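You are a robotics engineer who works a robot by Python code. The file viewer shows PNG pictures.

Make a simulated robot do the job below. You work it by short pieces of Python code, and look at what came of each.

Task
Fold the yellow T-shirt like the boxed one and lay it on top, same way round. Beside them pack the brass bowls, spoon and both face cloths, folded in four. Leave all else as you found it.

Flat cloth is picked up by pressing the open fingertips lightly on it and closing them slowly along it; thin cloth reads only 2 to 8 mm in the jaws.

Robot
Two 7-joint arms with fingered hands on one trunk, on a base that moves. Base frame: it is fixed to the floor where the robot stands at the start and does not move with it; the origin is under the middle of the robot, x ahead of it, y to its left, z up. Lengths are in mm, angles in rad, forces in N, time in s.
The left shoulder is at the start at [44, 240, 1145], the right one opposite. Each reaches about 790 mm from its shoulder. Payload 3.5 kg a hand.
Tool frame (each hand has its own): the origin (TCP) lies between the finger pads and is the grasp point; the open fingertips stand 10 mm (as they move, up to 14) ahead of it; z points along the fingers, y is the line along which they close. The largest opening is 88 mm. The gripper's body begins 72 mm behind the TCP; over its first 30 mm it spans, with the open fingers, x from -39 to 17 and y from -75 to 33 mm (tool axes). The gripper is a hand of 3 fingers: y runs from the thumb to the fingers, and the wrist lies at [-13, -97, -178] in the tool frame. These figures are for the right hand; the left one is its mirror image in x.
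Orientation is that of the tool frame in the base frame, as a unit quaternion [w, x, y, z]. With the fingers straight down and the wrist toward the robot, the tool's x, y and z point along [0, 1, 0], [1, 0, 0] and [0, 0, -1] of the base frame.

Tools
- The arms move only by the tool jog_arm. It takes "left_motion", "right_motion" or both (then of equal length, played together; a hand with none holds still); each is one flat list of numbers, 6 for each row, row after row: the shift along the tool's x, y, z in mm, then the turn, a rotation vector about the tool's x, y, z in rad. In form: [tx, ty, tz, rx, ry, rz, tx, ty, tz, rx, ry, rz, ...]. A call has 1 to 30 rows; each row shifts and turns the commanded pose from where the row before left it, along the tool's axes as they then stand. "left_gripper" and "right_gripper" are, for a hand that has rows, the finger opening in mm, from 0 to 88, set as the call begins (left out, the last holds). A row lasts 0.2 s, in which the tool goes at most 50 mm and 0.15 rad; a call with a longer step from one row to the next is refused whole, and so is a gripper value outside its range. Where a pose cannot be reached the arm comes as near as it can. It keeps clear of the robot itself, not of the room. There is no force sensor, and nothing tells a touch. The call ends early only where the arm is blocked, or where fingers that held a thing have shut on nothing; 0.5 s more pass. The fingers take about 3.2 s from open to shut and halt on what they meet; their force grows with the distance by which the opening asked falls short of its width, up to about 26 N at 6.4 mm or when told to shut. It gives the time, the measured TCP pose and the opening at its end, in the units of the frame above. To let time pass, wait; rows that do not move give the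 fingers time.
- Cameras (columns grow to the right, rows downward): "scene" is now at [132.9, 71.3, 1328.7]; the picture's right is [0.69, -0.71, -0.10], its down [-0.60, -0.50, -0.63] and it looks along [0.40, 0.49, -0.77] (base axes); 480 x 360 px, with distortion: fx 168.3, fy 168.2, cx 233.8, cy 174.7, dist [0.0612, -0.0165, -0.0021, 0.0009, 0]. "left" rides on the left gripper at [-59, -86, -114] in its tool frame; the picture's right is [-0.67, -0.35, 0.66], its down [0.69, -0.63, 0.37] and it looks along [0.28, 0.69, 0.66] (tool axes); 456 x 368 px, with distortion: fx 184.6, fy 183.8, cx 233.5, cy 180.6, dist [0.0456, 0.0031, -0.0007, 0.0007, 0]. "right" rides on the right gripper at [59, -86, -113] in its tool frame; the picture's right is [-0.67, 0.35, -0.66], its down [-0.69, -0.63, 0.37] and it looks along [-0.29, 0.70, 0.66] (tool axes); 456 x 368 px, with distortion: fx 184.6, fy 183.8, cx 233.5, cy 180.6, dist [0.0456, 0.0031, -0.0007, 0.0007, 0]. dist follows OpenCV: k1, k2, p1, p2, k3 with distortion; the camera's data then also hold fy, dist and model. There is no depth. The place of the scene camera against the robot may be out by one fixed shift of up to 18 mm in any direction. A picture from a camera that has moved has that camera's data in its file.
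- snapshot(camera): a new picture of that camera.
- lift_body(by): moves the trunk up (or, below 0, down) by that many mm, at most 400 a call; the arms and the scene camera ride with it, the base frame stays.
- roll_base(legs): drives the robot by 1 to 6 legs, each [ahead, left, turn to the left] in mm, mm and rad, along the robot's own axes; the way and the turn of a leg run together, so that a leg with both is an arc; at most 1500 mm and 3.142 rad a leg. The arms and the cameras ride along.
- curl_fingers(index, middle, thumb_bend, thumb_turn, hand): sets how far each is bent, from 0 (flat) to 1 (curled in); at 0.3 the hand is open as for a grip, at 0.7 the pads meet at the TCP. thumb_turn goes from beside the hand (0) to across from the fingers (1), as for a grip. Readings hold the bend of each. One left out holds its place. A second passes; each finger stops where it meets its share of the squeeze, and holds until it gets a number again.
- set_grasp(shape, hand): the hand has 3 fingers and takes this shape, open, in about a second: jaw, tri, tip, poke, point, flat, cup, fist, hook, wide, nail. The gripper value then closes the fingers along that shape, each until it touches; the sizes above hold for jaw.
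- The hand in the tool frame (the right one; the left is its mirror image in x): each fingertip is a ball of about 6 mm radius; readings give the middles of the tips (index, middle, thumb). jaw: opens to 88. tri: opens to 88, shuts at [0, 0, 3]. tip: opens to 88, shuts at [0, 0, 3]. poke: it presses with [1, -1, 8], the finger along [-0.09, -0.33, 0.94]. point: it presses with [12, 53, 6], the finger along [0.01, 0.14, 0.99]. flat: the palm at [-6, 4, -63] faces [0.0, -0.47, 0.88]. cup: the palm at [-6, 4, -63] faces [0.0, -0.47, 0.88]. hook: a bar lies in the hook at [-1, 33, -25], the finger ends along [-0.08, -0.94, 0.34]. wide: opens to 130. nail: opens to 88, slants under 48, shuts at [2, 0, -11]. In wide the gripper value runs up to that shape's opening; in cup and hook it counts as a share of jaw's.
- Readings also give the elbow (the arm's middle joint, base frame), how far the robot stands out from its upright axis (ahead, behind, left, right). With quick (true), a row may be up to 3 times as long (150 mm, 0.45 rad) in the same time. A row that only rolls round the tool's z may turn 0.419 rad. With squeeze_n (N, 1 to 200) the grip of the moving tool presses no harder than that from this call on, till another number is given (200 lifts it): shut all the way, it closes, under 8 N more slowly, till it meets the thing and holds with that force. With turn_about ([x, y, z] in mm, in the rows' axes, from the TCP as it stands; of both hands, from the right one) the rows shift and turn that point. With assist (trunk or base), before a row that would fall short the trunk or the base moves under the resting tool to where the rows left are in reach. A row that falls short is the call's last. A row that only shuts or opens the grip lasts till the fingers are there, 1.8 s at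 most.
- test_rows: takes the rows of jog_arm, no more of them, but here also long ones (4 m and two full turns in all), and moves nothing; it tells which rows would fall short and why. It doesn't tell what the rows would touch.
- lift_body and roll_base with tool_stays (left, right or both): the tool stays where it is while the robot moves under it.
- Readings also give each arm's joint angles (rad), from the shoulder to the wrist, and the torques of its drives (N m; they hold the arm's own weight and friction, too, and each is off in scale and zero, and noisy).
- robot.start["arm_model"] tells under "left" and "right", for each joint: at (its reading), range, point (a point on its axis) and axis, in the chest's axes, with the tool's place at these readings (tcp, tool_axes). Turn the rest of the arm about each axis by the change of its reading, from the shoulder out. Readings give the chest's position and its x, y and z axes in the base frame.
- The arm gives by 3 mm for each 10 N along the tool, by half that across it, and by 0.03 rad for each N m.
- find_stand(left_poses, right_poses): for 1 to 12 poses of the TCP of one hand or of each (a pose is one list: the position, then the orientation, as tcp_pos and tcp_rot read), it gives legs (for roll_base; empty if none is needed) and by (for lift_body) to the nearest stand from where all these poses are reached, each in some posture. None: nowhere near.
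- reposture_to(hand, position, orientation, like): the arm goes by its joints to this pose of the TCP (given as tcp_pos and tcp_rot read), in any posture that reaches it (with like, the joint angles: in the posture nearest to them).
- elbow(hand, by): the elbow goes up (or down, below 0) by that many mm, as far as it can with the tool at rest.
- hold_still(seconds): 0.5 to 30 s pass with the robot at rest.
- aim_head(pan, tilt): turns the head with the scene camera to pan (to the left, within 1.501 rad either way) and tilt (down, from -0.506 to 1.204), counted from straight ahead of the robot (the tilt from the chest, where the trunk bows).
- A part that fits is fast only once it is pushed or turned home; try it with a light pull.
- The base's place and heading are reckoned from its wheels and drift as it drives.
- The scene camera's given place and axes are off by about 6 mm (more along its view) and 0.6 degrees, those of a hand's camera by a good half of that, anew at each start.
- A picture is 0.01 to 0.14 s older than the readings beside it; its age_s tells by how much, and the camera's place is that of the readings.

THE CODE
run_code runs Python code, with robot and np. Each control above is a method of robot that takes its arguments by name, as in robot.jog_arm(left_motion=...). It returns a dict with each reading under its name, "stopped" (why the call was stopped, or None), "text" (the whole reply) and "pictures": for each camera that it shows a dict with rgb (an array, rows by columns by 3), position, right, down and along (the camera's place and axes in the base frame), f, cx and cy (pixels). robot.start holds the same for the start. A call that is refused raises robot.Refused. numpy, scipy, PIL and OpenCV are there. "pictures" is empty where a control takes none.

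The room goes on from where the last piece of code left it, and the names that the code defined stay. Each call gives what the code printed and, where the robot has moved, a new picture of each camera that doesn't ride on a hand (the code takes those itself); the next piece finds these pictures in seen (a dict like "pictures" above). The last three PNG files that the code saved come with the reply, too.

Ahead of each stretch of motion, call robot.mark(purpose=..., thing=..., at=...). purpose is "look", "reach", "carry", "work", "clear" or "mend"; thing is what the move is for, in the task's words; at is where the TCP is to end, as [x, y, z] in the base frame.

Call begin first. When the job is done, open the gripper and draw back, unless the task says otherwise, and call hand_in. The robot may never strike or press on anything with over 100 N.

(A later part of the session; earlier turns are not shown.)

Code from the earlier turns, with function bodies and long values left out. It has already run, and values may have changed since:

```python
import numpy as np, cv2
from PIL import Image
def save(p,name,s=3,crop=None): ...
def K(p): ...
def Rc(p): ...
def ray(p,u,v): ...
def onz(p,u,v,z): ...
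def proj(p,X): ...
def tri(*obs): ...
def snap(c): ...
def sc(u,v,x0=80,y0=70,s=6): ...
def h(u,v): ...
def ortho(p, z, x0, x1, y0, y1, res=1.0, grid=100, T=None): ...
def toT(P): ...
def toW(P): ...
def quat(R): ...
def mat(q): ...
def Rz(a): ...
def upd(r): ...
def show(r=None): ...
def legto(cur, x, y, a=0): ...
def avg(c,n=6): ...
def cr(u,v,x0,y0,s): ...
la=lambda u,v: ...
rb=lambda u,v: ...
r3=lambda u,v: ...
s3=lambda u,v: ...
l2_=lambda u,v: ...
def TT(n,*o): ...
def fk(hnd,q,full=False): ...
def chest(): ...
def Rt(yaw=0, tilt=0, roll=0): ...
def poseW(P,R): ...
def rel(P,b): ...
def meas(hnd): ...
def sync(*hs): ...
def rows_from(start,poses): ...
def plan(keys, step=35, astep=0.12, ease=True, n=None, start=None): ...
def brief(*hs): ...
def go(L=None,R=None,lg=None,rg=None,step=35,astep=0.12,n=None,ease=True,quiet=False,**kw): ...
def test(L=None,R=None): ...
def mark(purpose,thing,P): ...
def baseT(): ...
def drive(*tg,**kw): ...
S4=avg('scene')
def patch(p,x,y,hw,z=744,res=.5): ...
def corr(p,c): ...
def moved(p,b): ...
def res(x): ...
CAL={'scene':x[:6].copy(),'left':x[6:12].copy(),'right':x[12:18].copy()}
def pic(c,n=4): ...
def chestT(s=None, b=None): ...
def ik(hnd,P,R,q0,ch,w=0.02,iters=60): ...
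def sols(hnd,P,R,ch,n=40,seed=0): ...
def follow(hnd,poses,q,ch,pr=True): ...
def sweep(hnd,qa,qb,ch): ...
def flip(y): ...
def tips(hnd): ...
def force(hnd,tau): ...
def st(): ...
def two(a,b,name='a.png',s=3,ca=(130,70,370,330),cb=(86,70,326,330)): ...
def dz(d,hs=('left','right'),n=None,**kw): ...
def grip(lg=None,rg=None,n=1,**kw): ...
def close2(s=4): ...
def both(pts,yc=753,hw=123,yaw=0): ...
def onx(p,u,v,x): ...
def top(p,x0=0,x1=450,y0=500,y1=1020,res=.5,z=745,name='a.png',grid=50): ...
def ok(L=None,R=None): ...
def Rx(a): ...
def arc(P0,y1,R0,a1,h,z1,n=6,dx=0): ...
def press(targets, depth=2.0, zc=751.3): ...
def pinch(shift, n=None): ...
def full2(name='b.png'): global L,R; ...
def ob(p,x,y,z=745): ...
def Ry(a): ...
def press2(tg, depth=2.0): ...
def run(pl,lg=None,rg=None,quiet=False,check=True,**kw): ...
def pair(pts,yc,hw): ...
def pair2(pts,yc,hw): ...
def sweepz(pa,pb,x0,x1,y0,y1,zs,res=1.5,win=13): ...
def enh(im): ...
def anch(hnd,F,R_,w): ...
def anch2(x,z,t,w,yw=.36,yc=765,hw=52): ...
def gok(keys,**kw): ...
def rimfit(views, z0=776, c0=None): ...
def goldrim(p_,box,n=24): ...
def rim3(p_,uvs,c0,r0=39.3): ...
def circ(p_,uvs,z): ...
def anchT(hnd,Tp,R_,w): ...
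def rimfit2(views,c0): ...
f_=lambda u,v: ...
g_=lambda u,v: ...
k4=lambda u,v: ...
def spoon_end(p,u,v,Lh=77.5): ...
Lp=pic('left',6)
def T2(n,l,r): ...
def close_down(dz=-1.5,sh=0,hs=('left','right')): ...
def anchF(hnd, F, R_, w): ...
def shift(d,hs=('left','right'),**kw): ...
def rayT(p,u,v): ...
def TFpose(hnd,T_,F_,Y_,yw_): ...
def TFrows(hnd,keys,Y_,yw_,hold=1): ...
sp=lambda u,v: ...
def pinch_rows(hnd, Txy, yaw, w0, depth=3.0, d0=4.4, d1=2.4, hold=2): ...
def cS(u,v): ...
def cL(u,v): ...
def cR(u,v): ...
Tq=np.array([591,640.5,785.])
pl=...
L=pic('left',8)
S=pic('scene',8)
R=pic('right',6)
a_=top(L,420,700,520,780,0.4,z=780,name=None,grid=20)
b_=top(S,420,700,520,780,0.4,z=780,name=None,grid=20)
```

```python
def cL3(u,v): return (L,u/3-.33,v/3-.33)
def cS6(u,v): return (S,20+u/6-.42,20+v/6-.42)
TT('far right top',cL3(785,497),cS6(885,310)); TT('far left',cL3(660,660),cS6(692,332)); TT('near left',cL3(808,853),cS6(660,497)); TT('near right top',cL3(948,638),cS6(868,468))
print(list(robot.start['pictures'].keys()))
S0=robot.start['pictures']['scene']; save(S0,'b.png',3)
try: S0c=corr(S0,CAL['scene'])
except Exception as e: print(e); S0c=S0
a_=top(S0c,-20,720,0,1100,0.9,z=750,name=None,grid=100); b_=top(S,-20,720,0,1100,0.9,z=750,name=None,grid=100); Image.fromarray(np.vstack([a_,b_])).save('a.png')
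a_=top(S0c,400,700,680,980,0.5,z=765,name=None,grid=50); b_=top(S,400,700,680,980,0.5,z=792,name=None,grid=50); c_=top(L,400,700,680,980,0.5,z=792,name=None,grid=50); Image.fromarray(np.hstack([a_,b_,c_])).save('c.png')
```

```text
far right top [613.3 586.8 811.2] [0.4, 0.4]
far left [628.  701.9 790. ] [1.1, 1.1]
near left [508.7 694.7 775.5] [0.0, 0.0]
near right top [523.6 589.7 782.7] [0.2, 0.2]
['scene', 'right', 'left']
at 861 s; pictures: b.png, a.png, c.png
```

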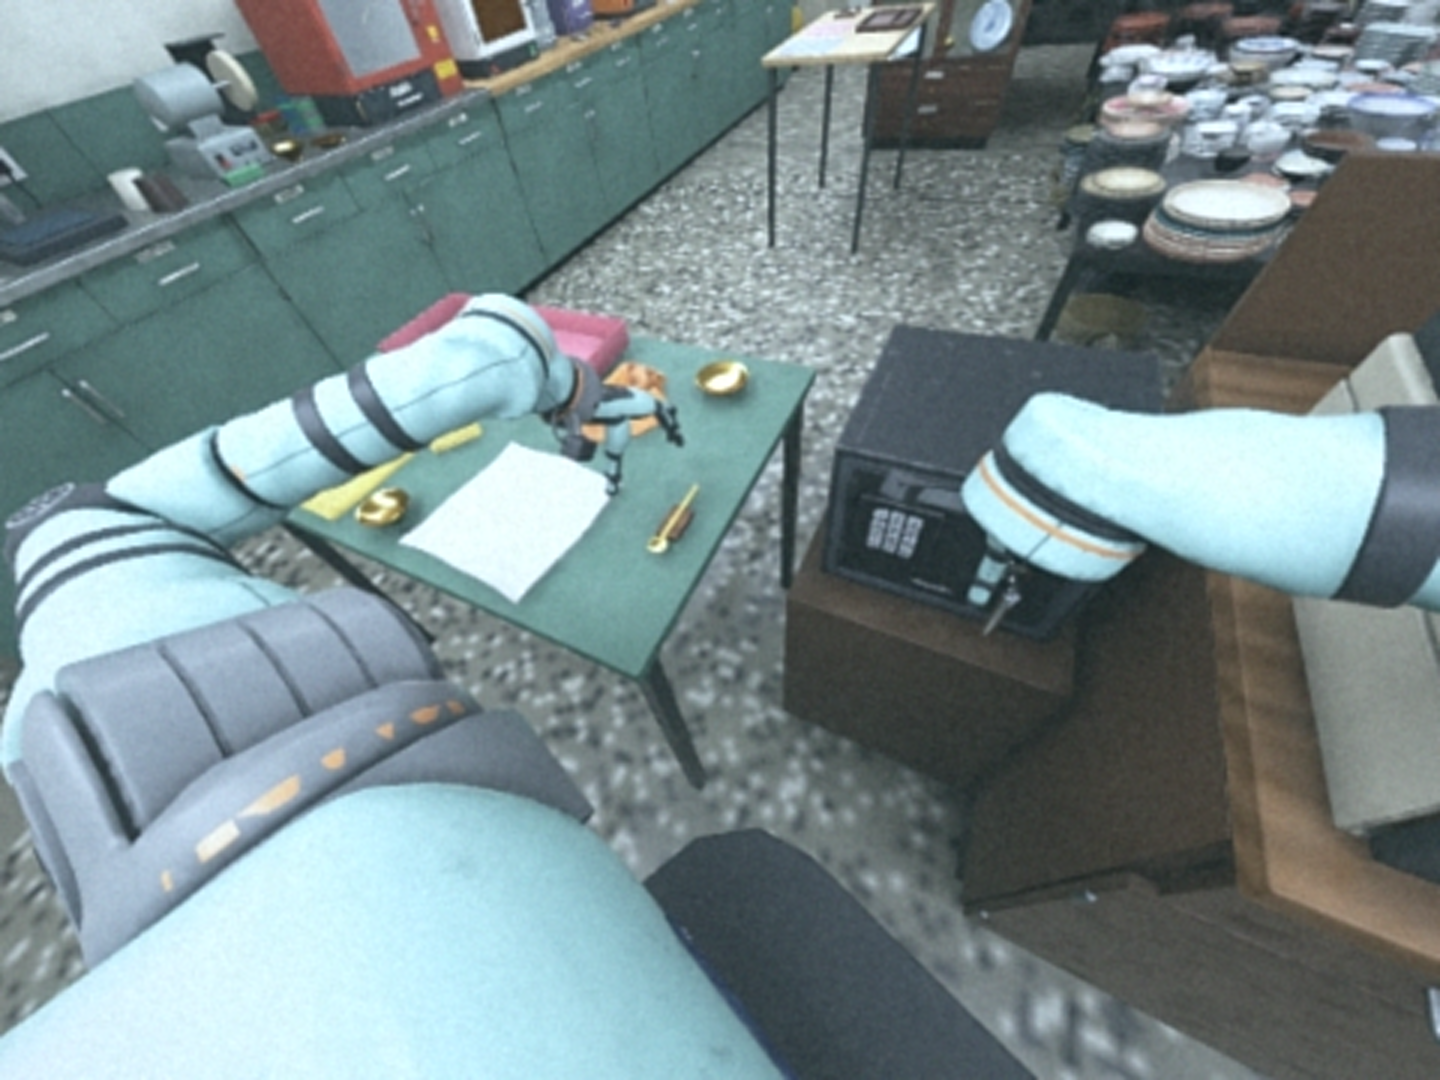

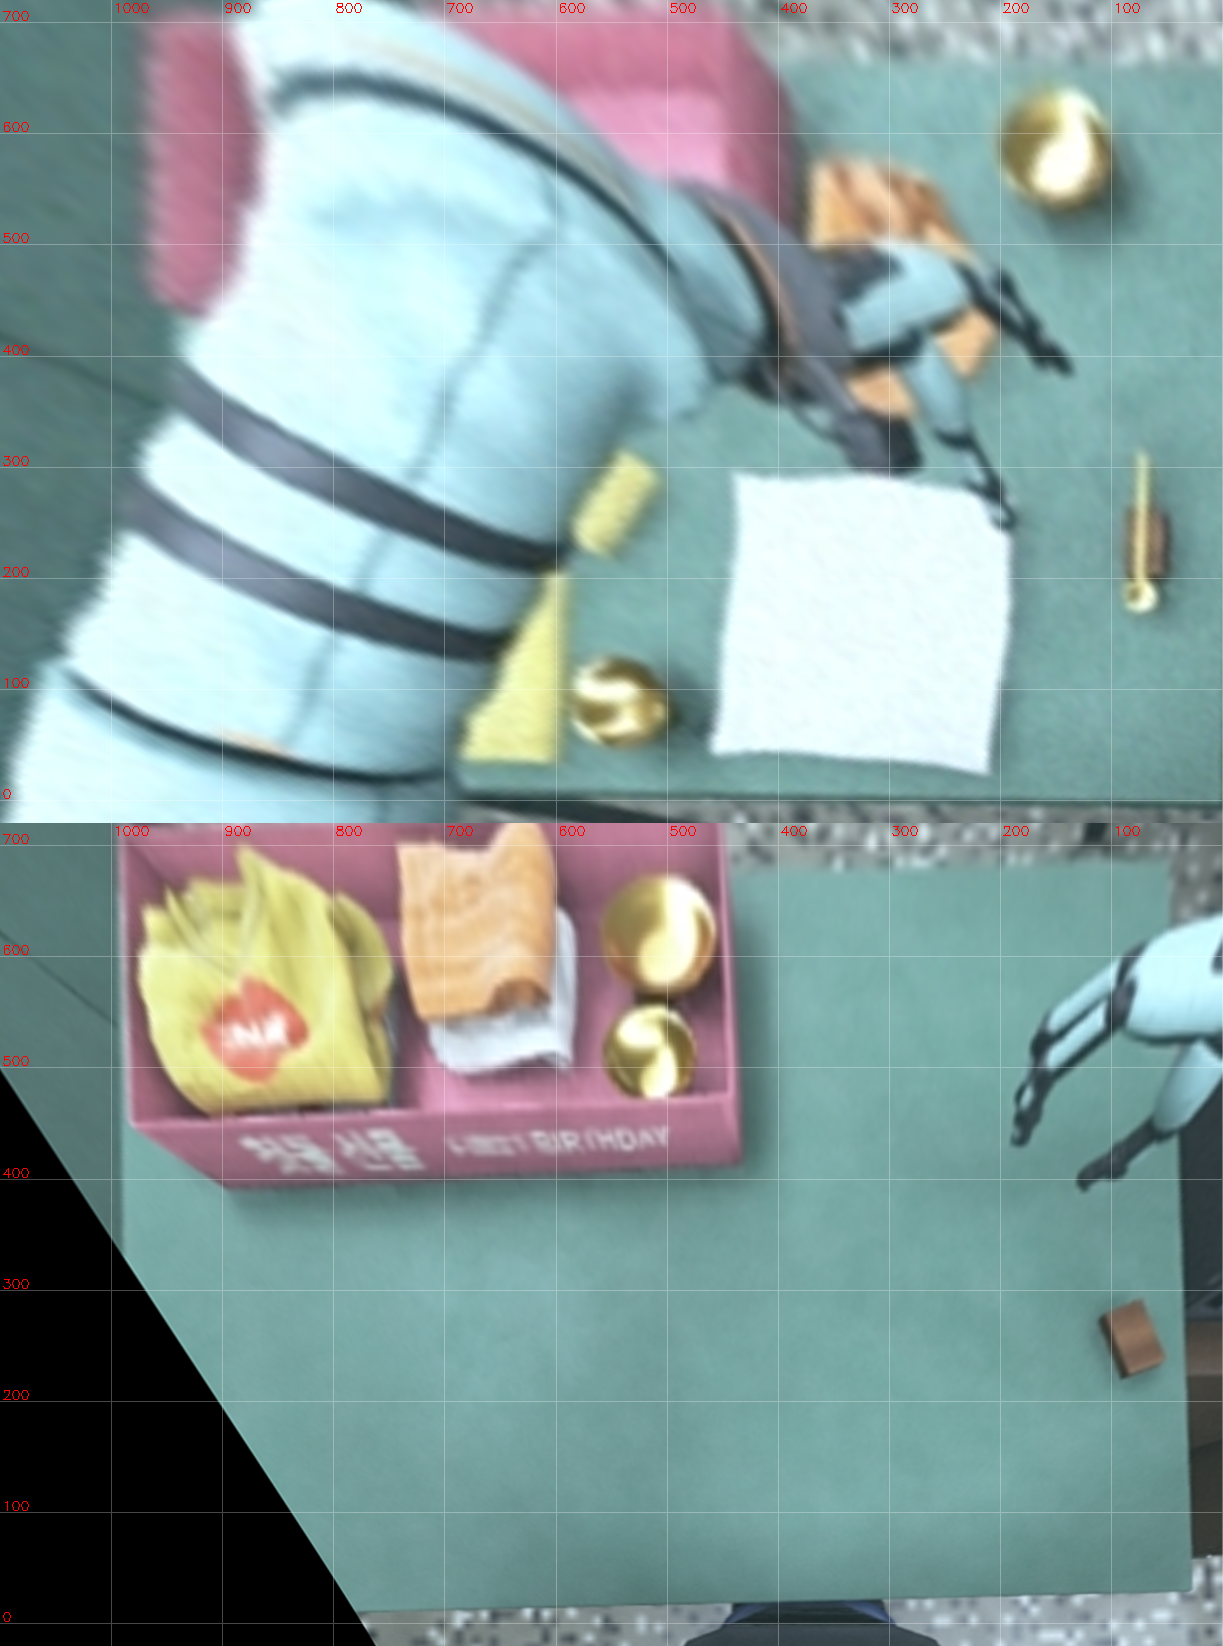

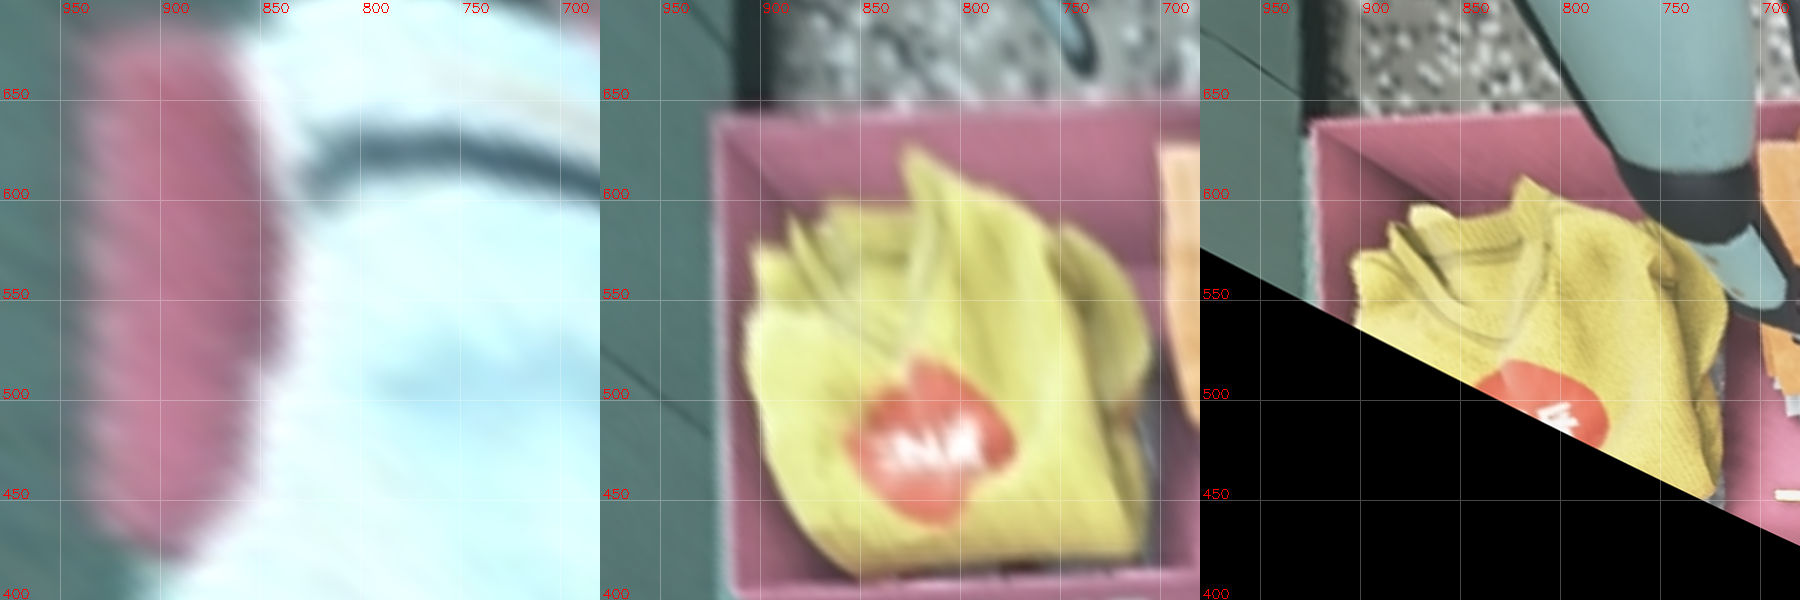

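```python
def cR6(u,v): return (R,190+(u-1260)/6-.42,30+v/6-.42)
TT('corner',cL3(785,512),cS6(885,330),cR6(1745,650))
pics={k:v for k,v in globals().items() if isinstance(v,dict) and 'rgb' in v and isinstance(v['rgb'],np.ndarray)}
print(list(pics.keys()))
ims=[]
for k,v in pics.items():
    im=cv2.resize(v['rgb'].astype(np.uint8),(380,290)).copy(); cv2.putText(im,k,(5,20),0,.7,(255,0,0),2); ims.append(im)
while len(ims)%5: ims.append(np.zeros_like(ims[0]))
Image.fromarray(np.vstack([np.hstack(ims[i:i+5]) for i in range(0,min(len(ims),25),5)])).save('a.png')
```

```text
corner [625.  593.9 792.5] [1.1, 2.0, 1.2]
['p', 'S0', 'L0', 'S1', 'S2', 'Lp', 'S3', 'L3', 'R3', 'S4', 'L4', 'R4', 'L5', 'R5', 'S', 'L', 'R', 'L1', 'R1', 'l', 'p_', 'R0', 'R2_', 'R3_', 'R4_', 'R5_', 'R6_', 'R7_', 'R8_', 'R9_', 'R10', 'R11', 'R12', 'Lo', 'Ro', 'So', 'S0c']
at 861 s; pictures: a.png
```

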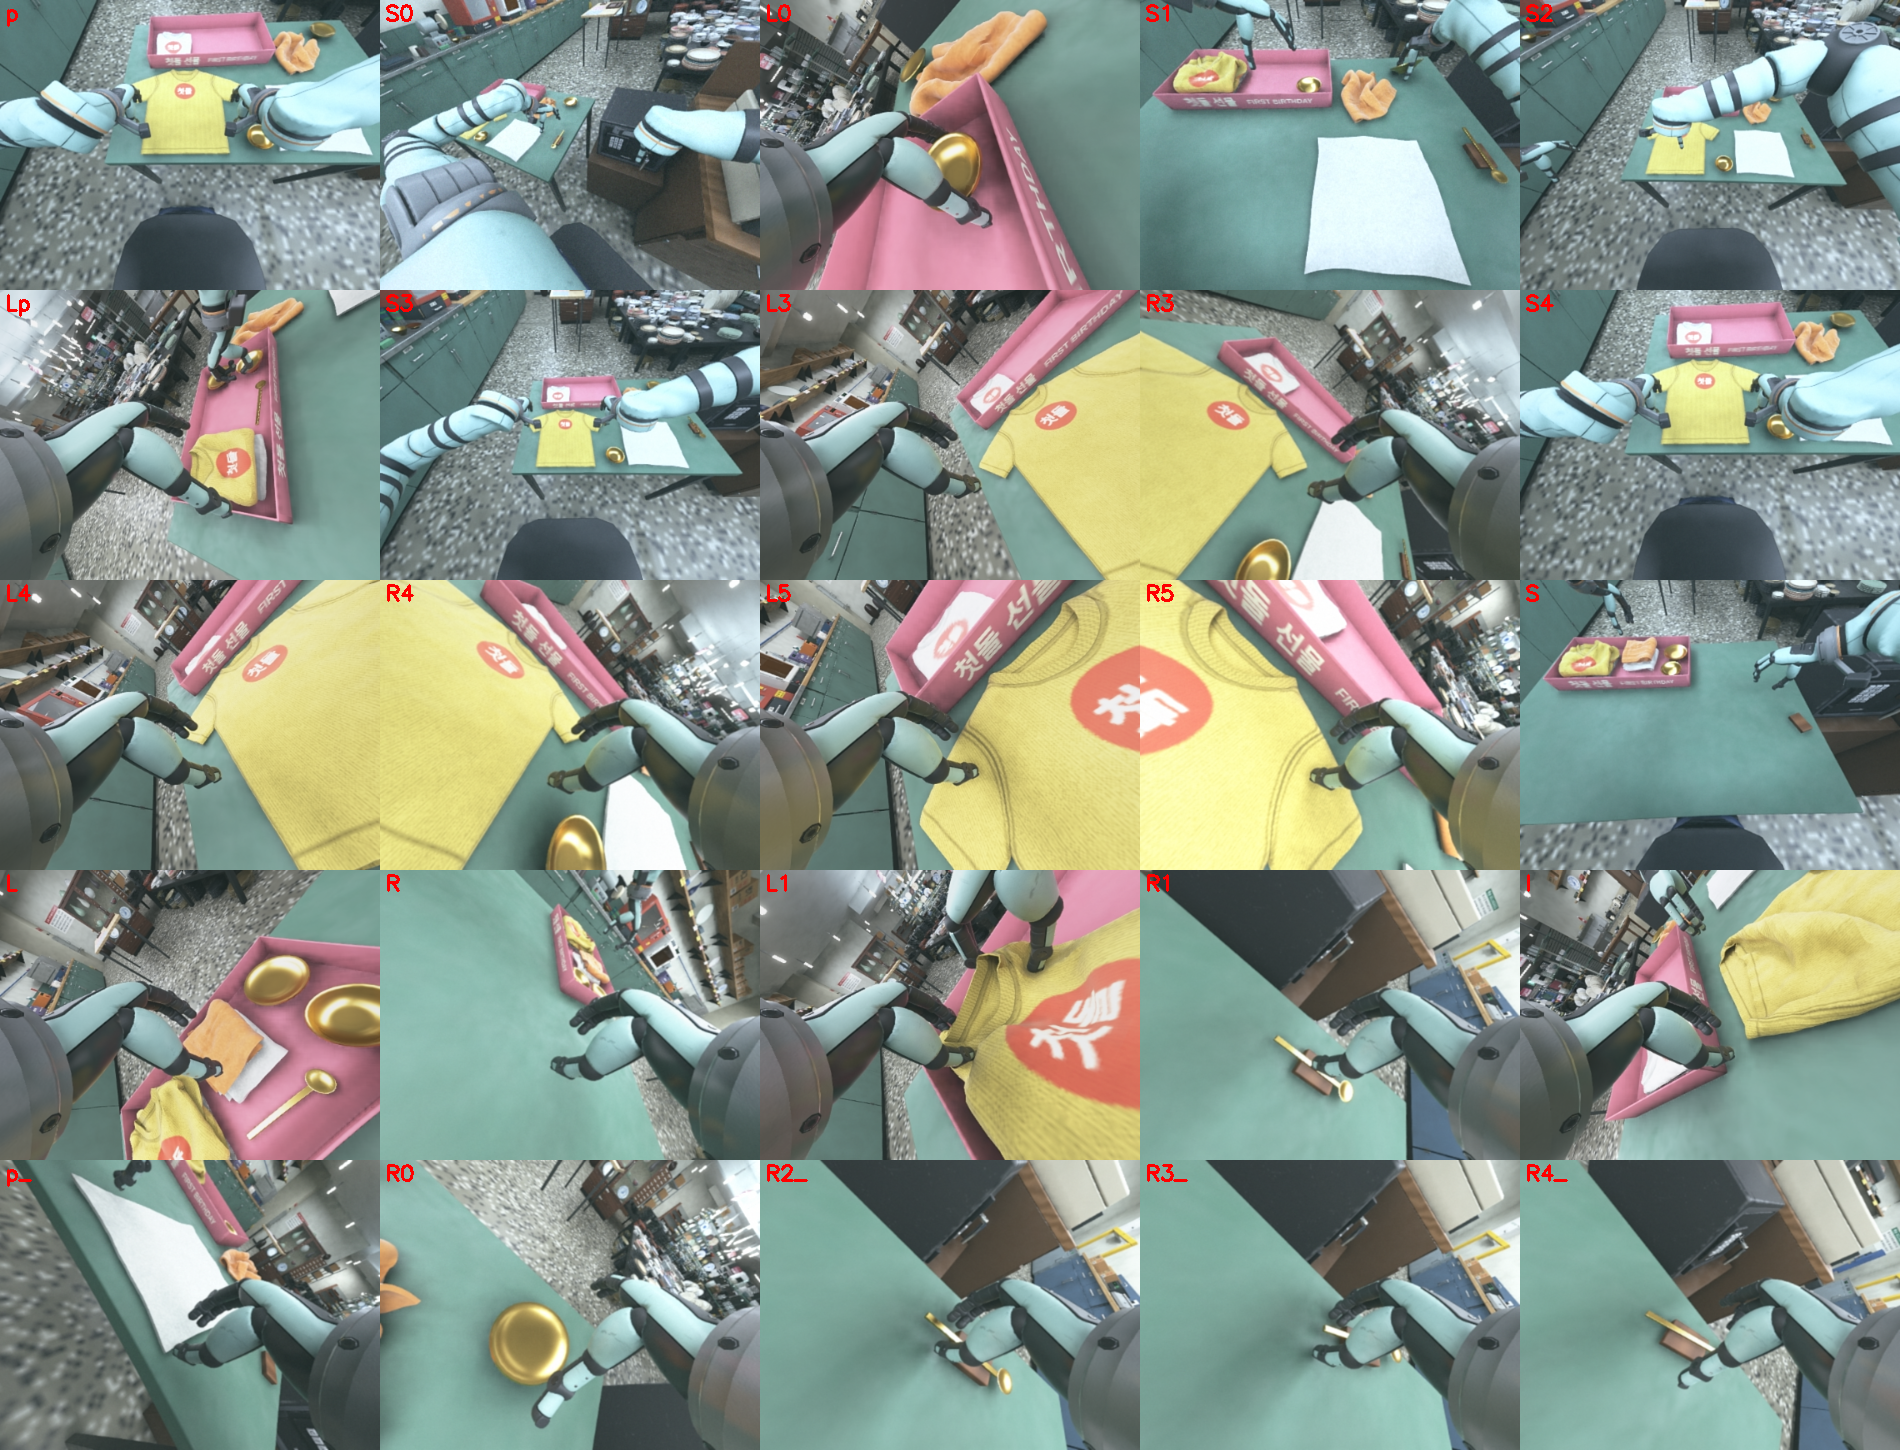

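```python
a_=top(S4,400,700,680,980,0.5,z=765,name=None,grid=50); b_=top(Lp,400,700,680,980,0.5,z=795,name=None,grid=50); c_=top(S,400,700,680,980,0.5,z=795,name=None,grid=50); Image.fromarray(np.hstack([a_,b_,c_])).save('c.png')
save(Lp,'b.png',4,(170,130,400,330))
```

```text
at 861 s; pictures: c.png, b.png
```

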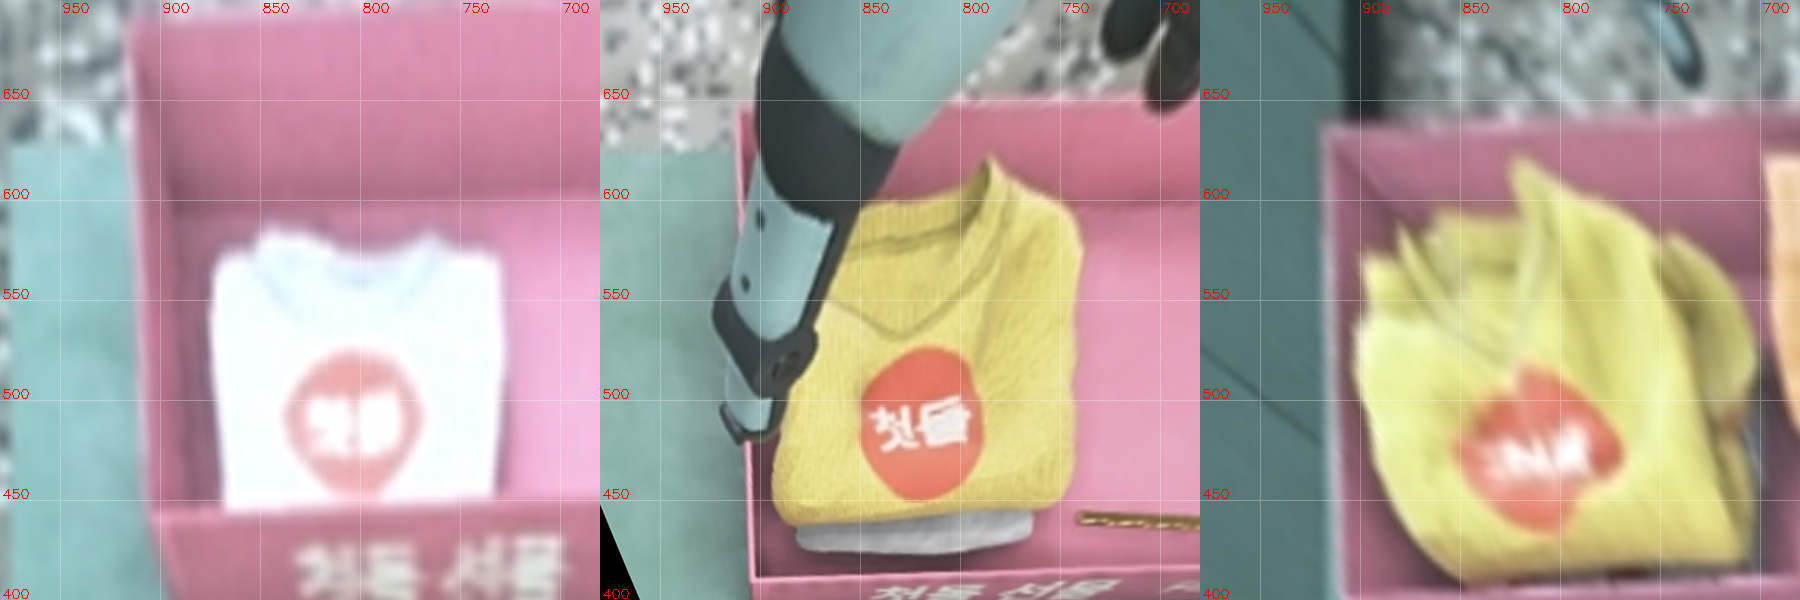

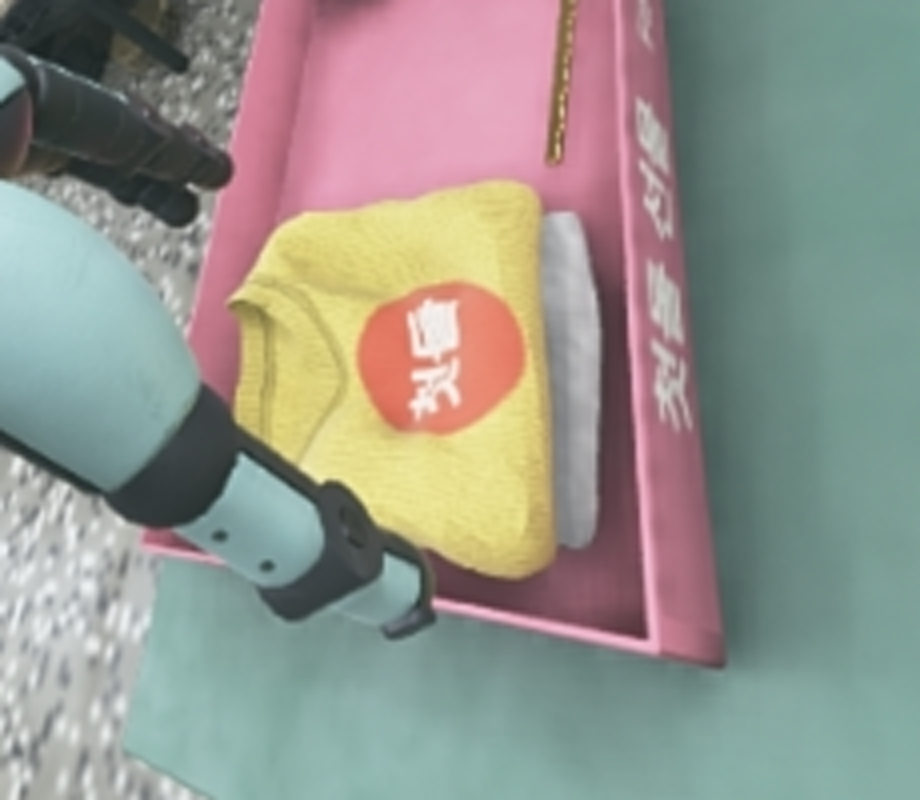

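```python
mark('clear','orange face cloth',(320,590,905))
go([((320,590,905),Rt(-.3,.15))],None,step=32,quiet=True); brief()
S=pic('scene',8); save(S,'a.png',3); L=pic('left',6); save(L,'b.png',3)
```

```text
left [319.6 589.4 905.7] err [-0.4 -0.6  0.7] 0.005 grip 55.6 q [2.187, 1.66, -1.532, 2.239, 1.614, -1.122, 1.239] el [  28.  866. 1076.]
right [323.3 212.1 849.5] err [ 0.4 -0.  -0.6] 0.003 grip 40.4 q [1.293, 1.381, -0.654, 1.983, 2.079, -1.093, 0.051] el [  76. -112.  954.]
at 863 s; pictures: scene, a.png, b.png
```

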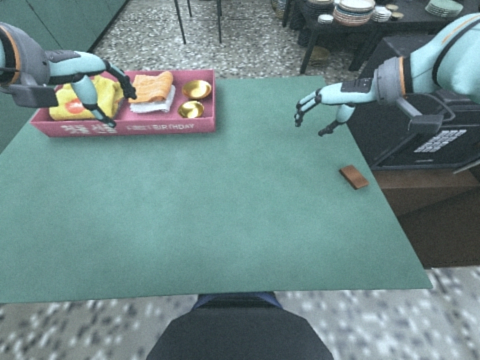

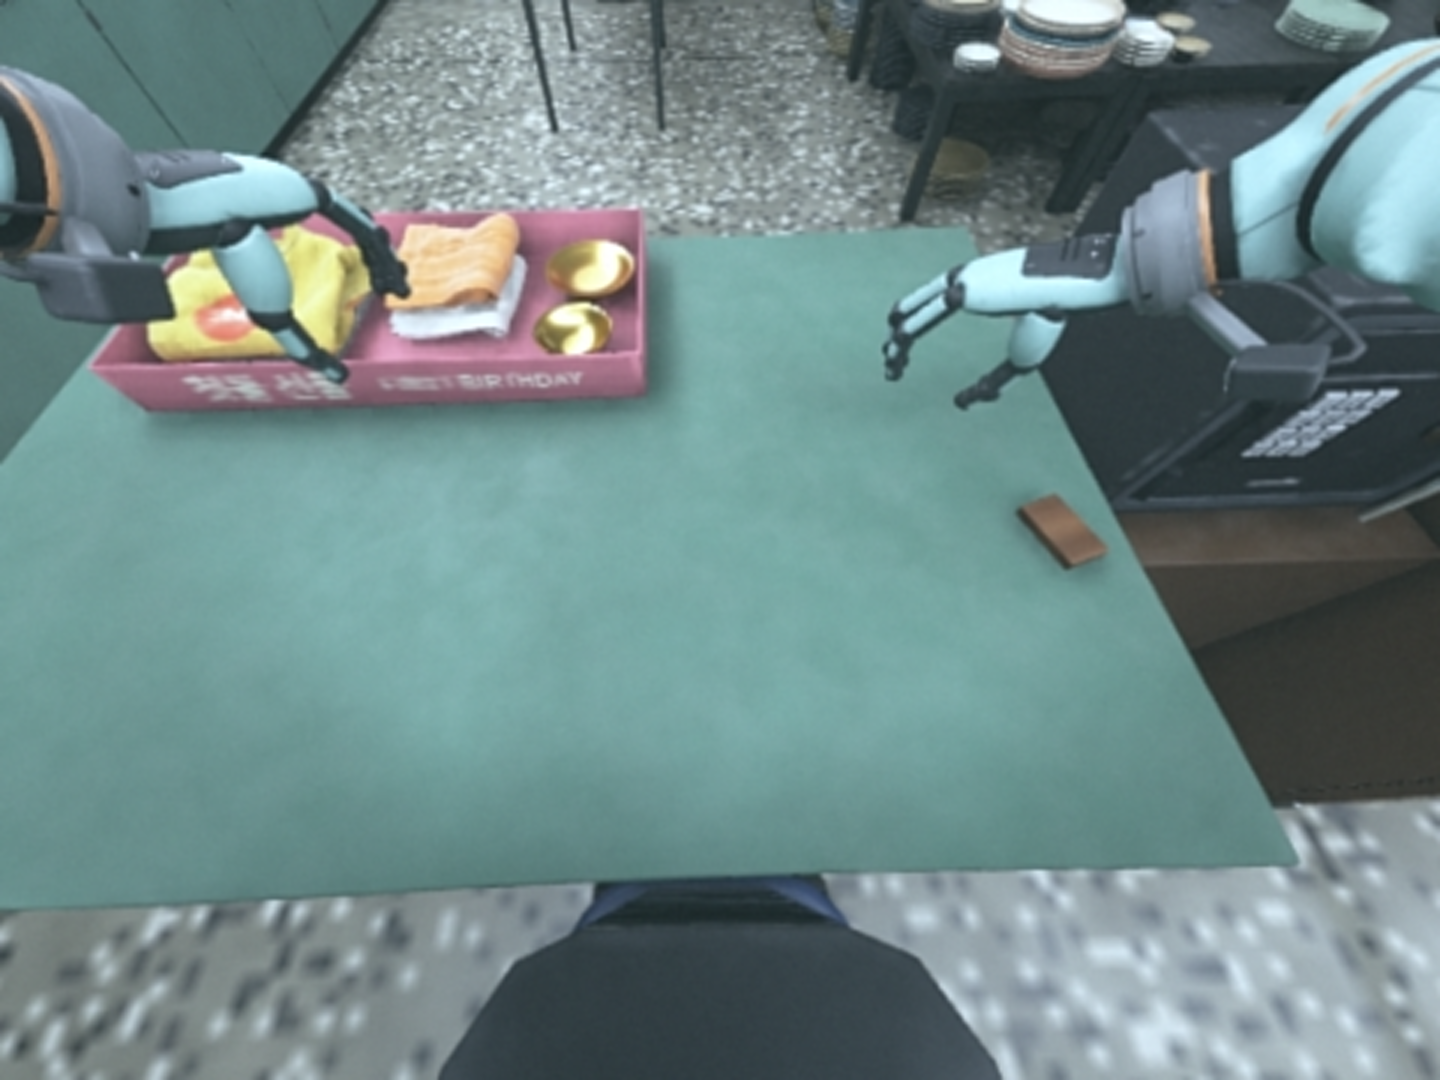

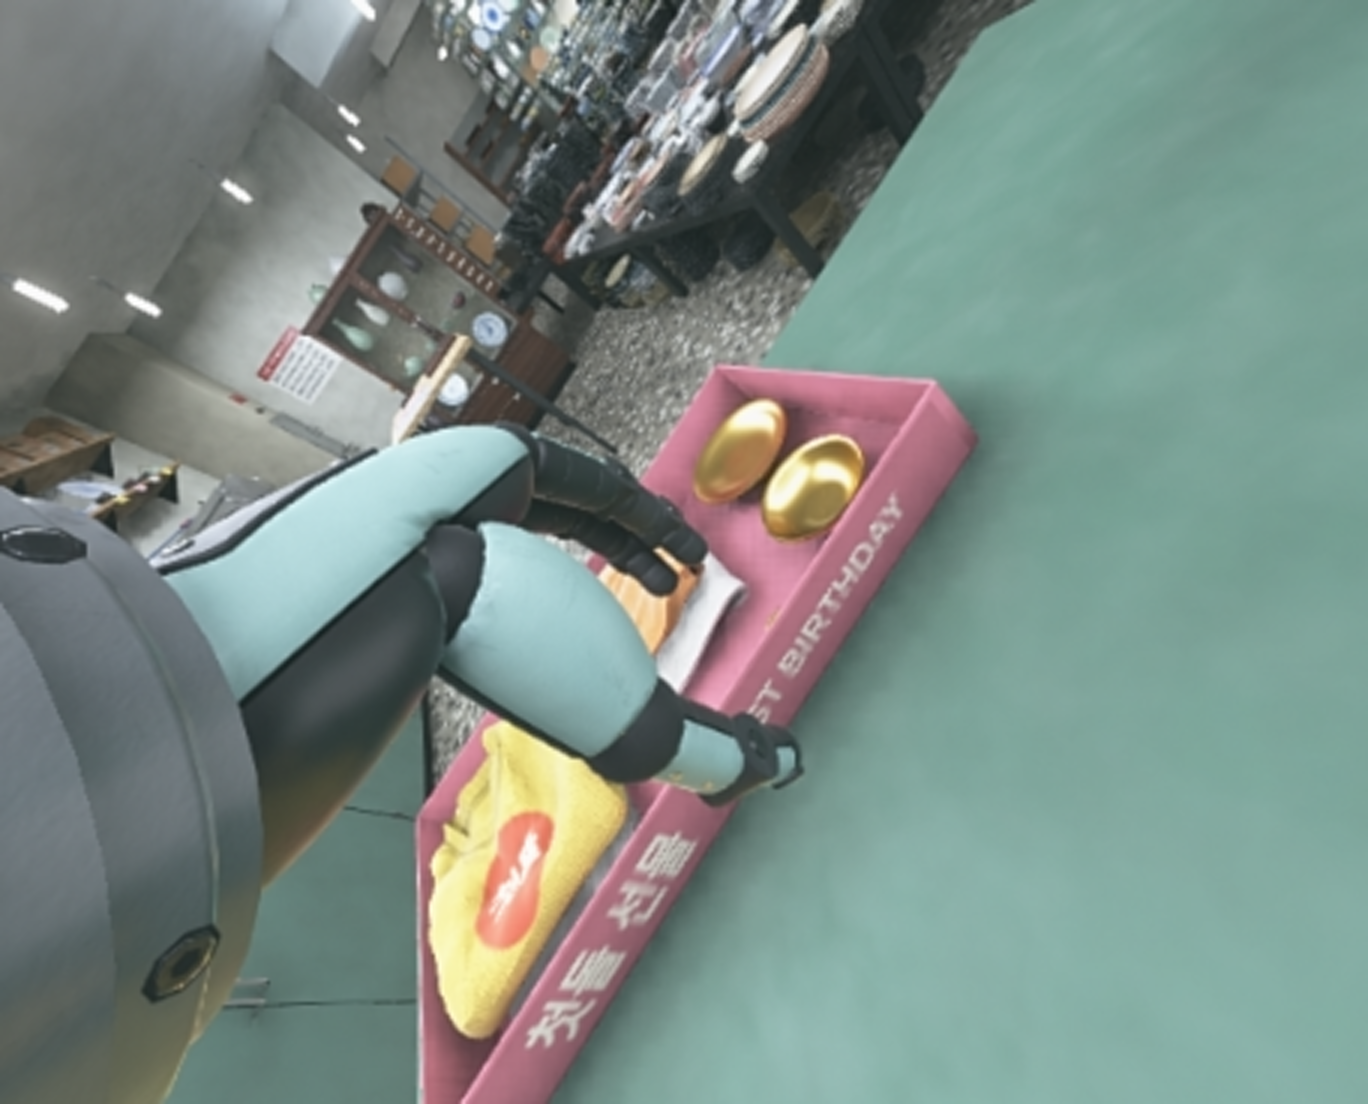

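Request:
hand_in()

```text
Handed in.
```

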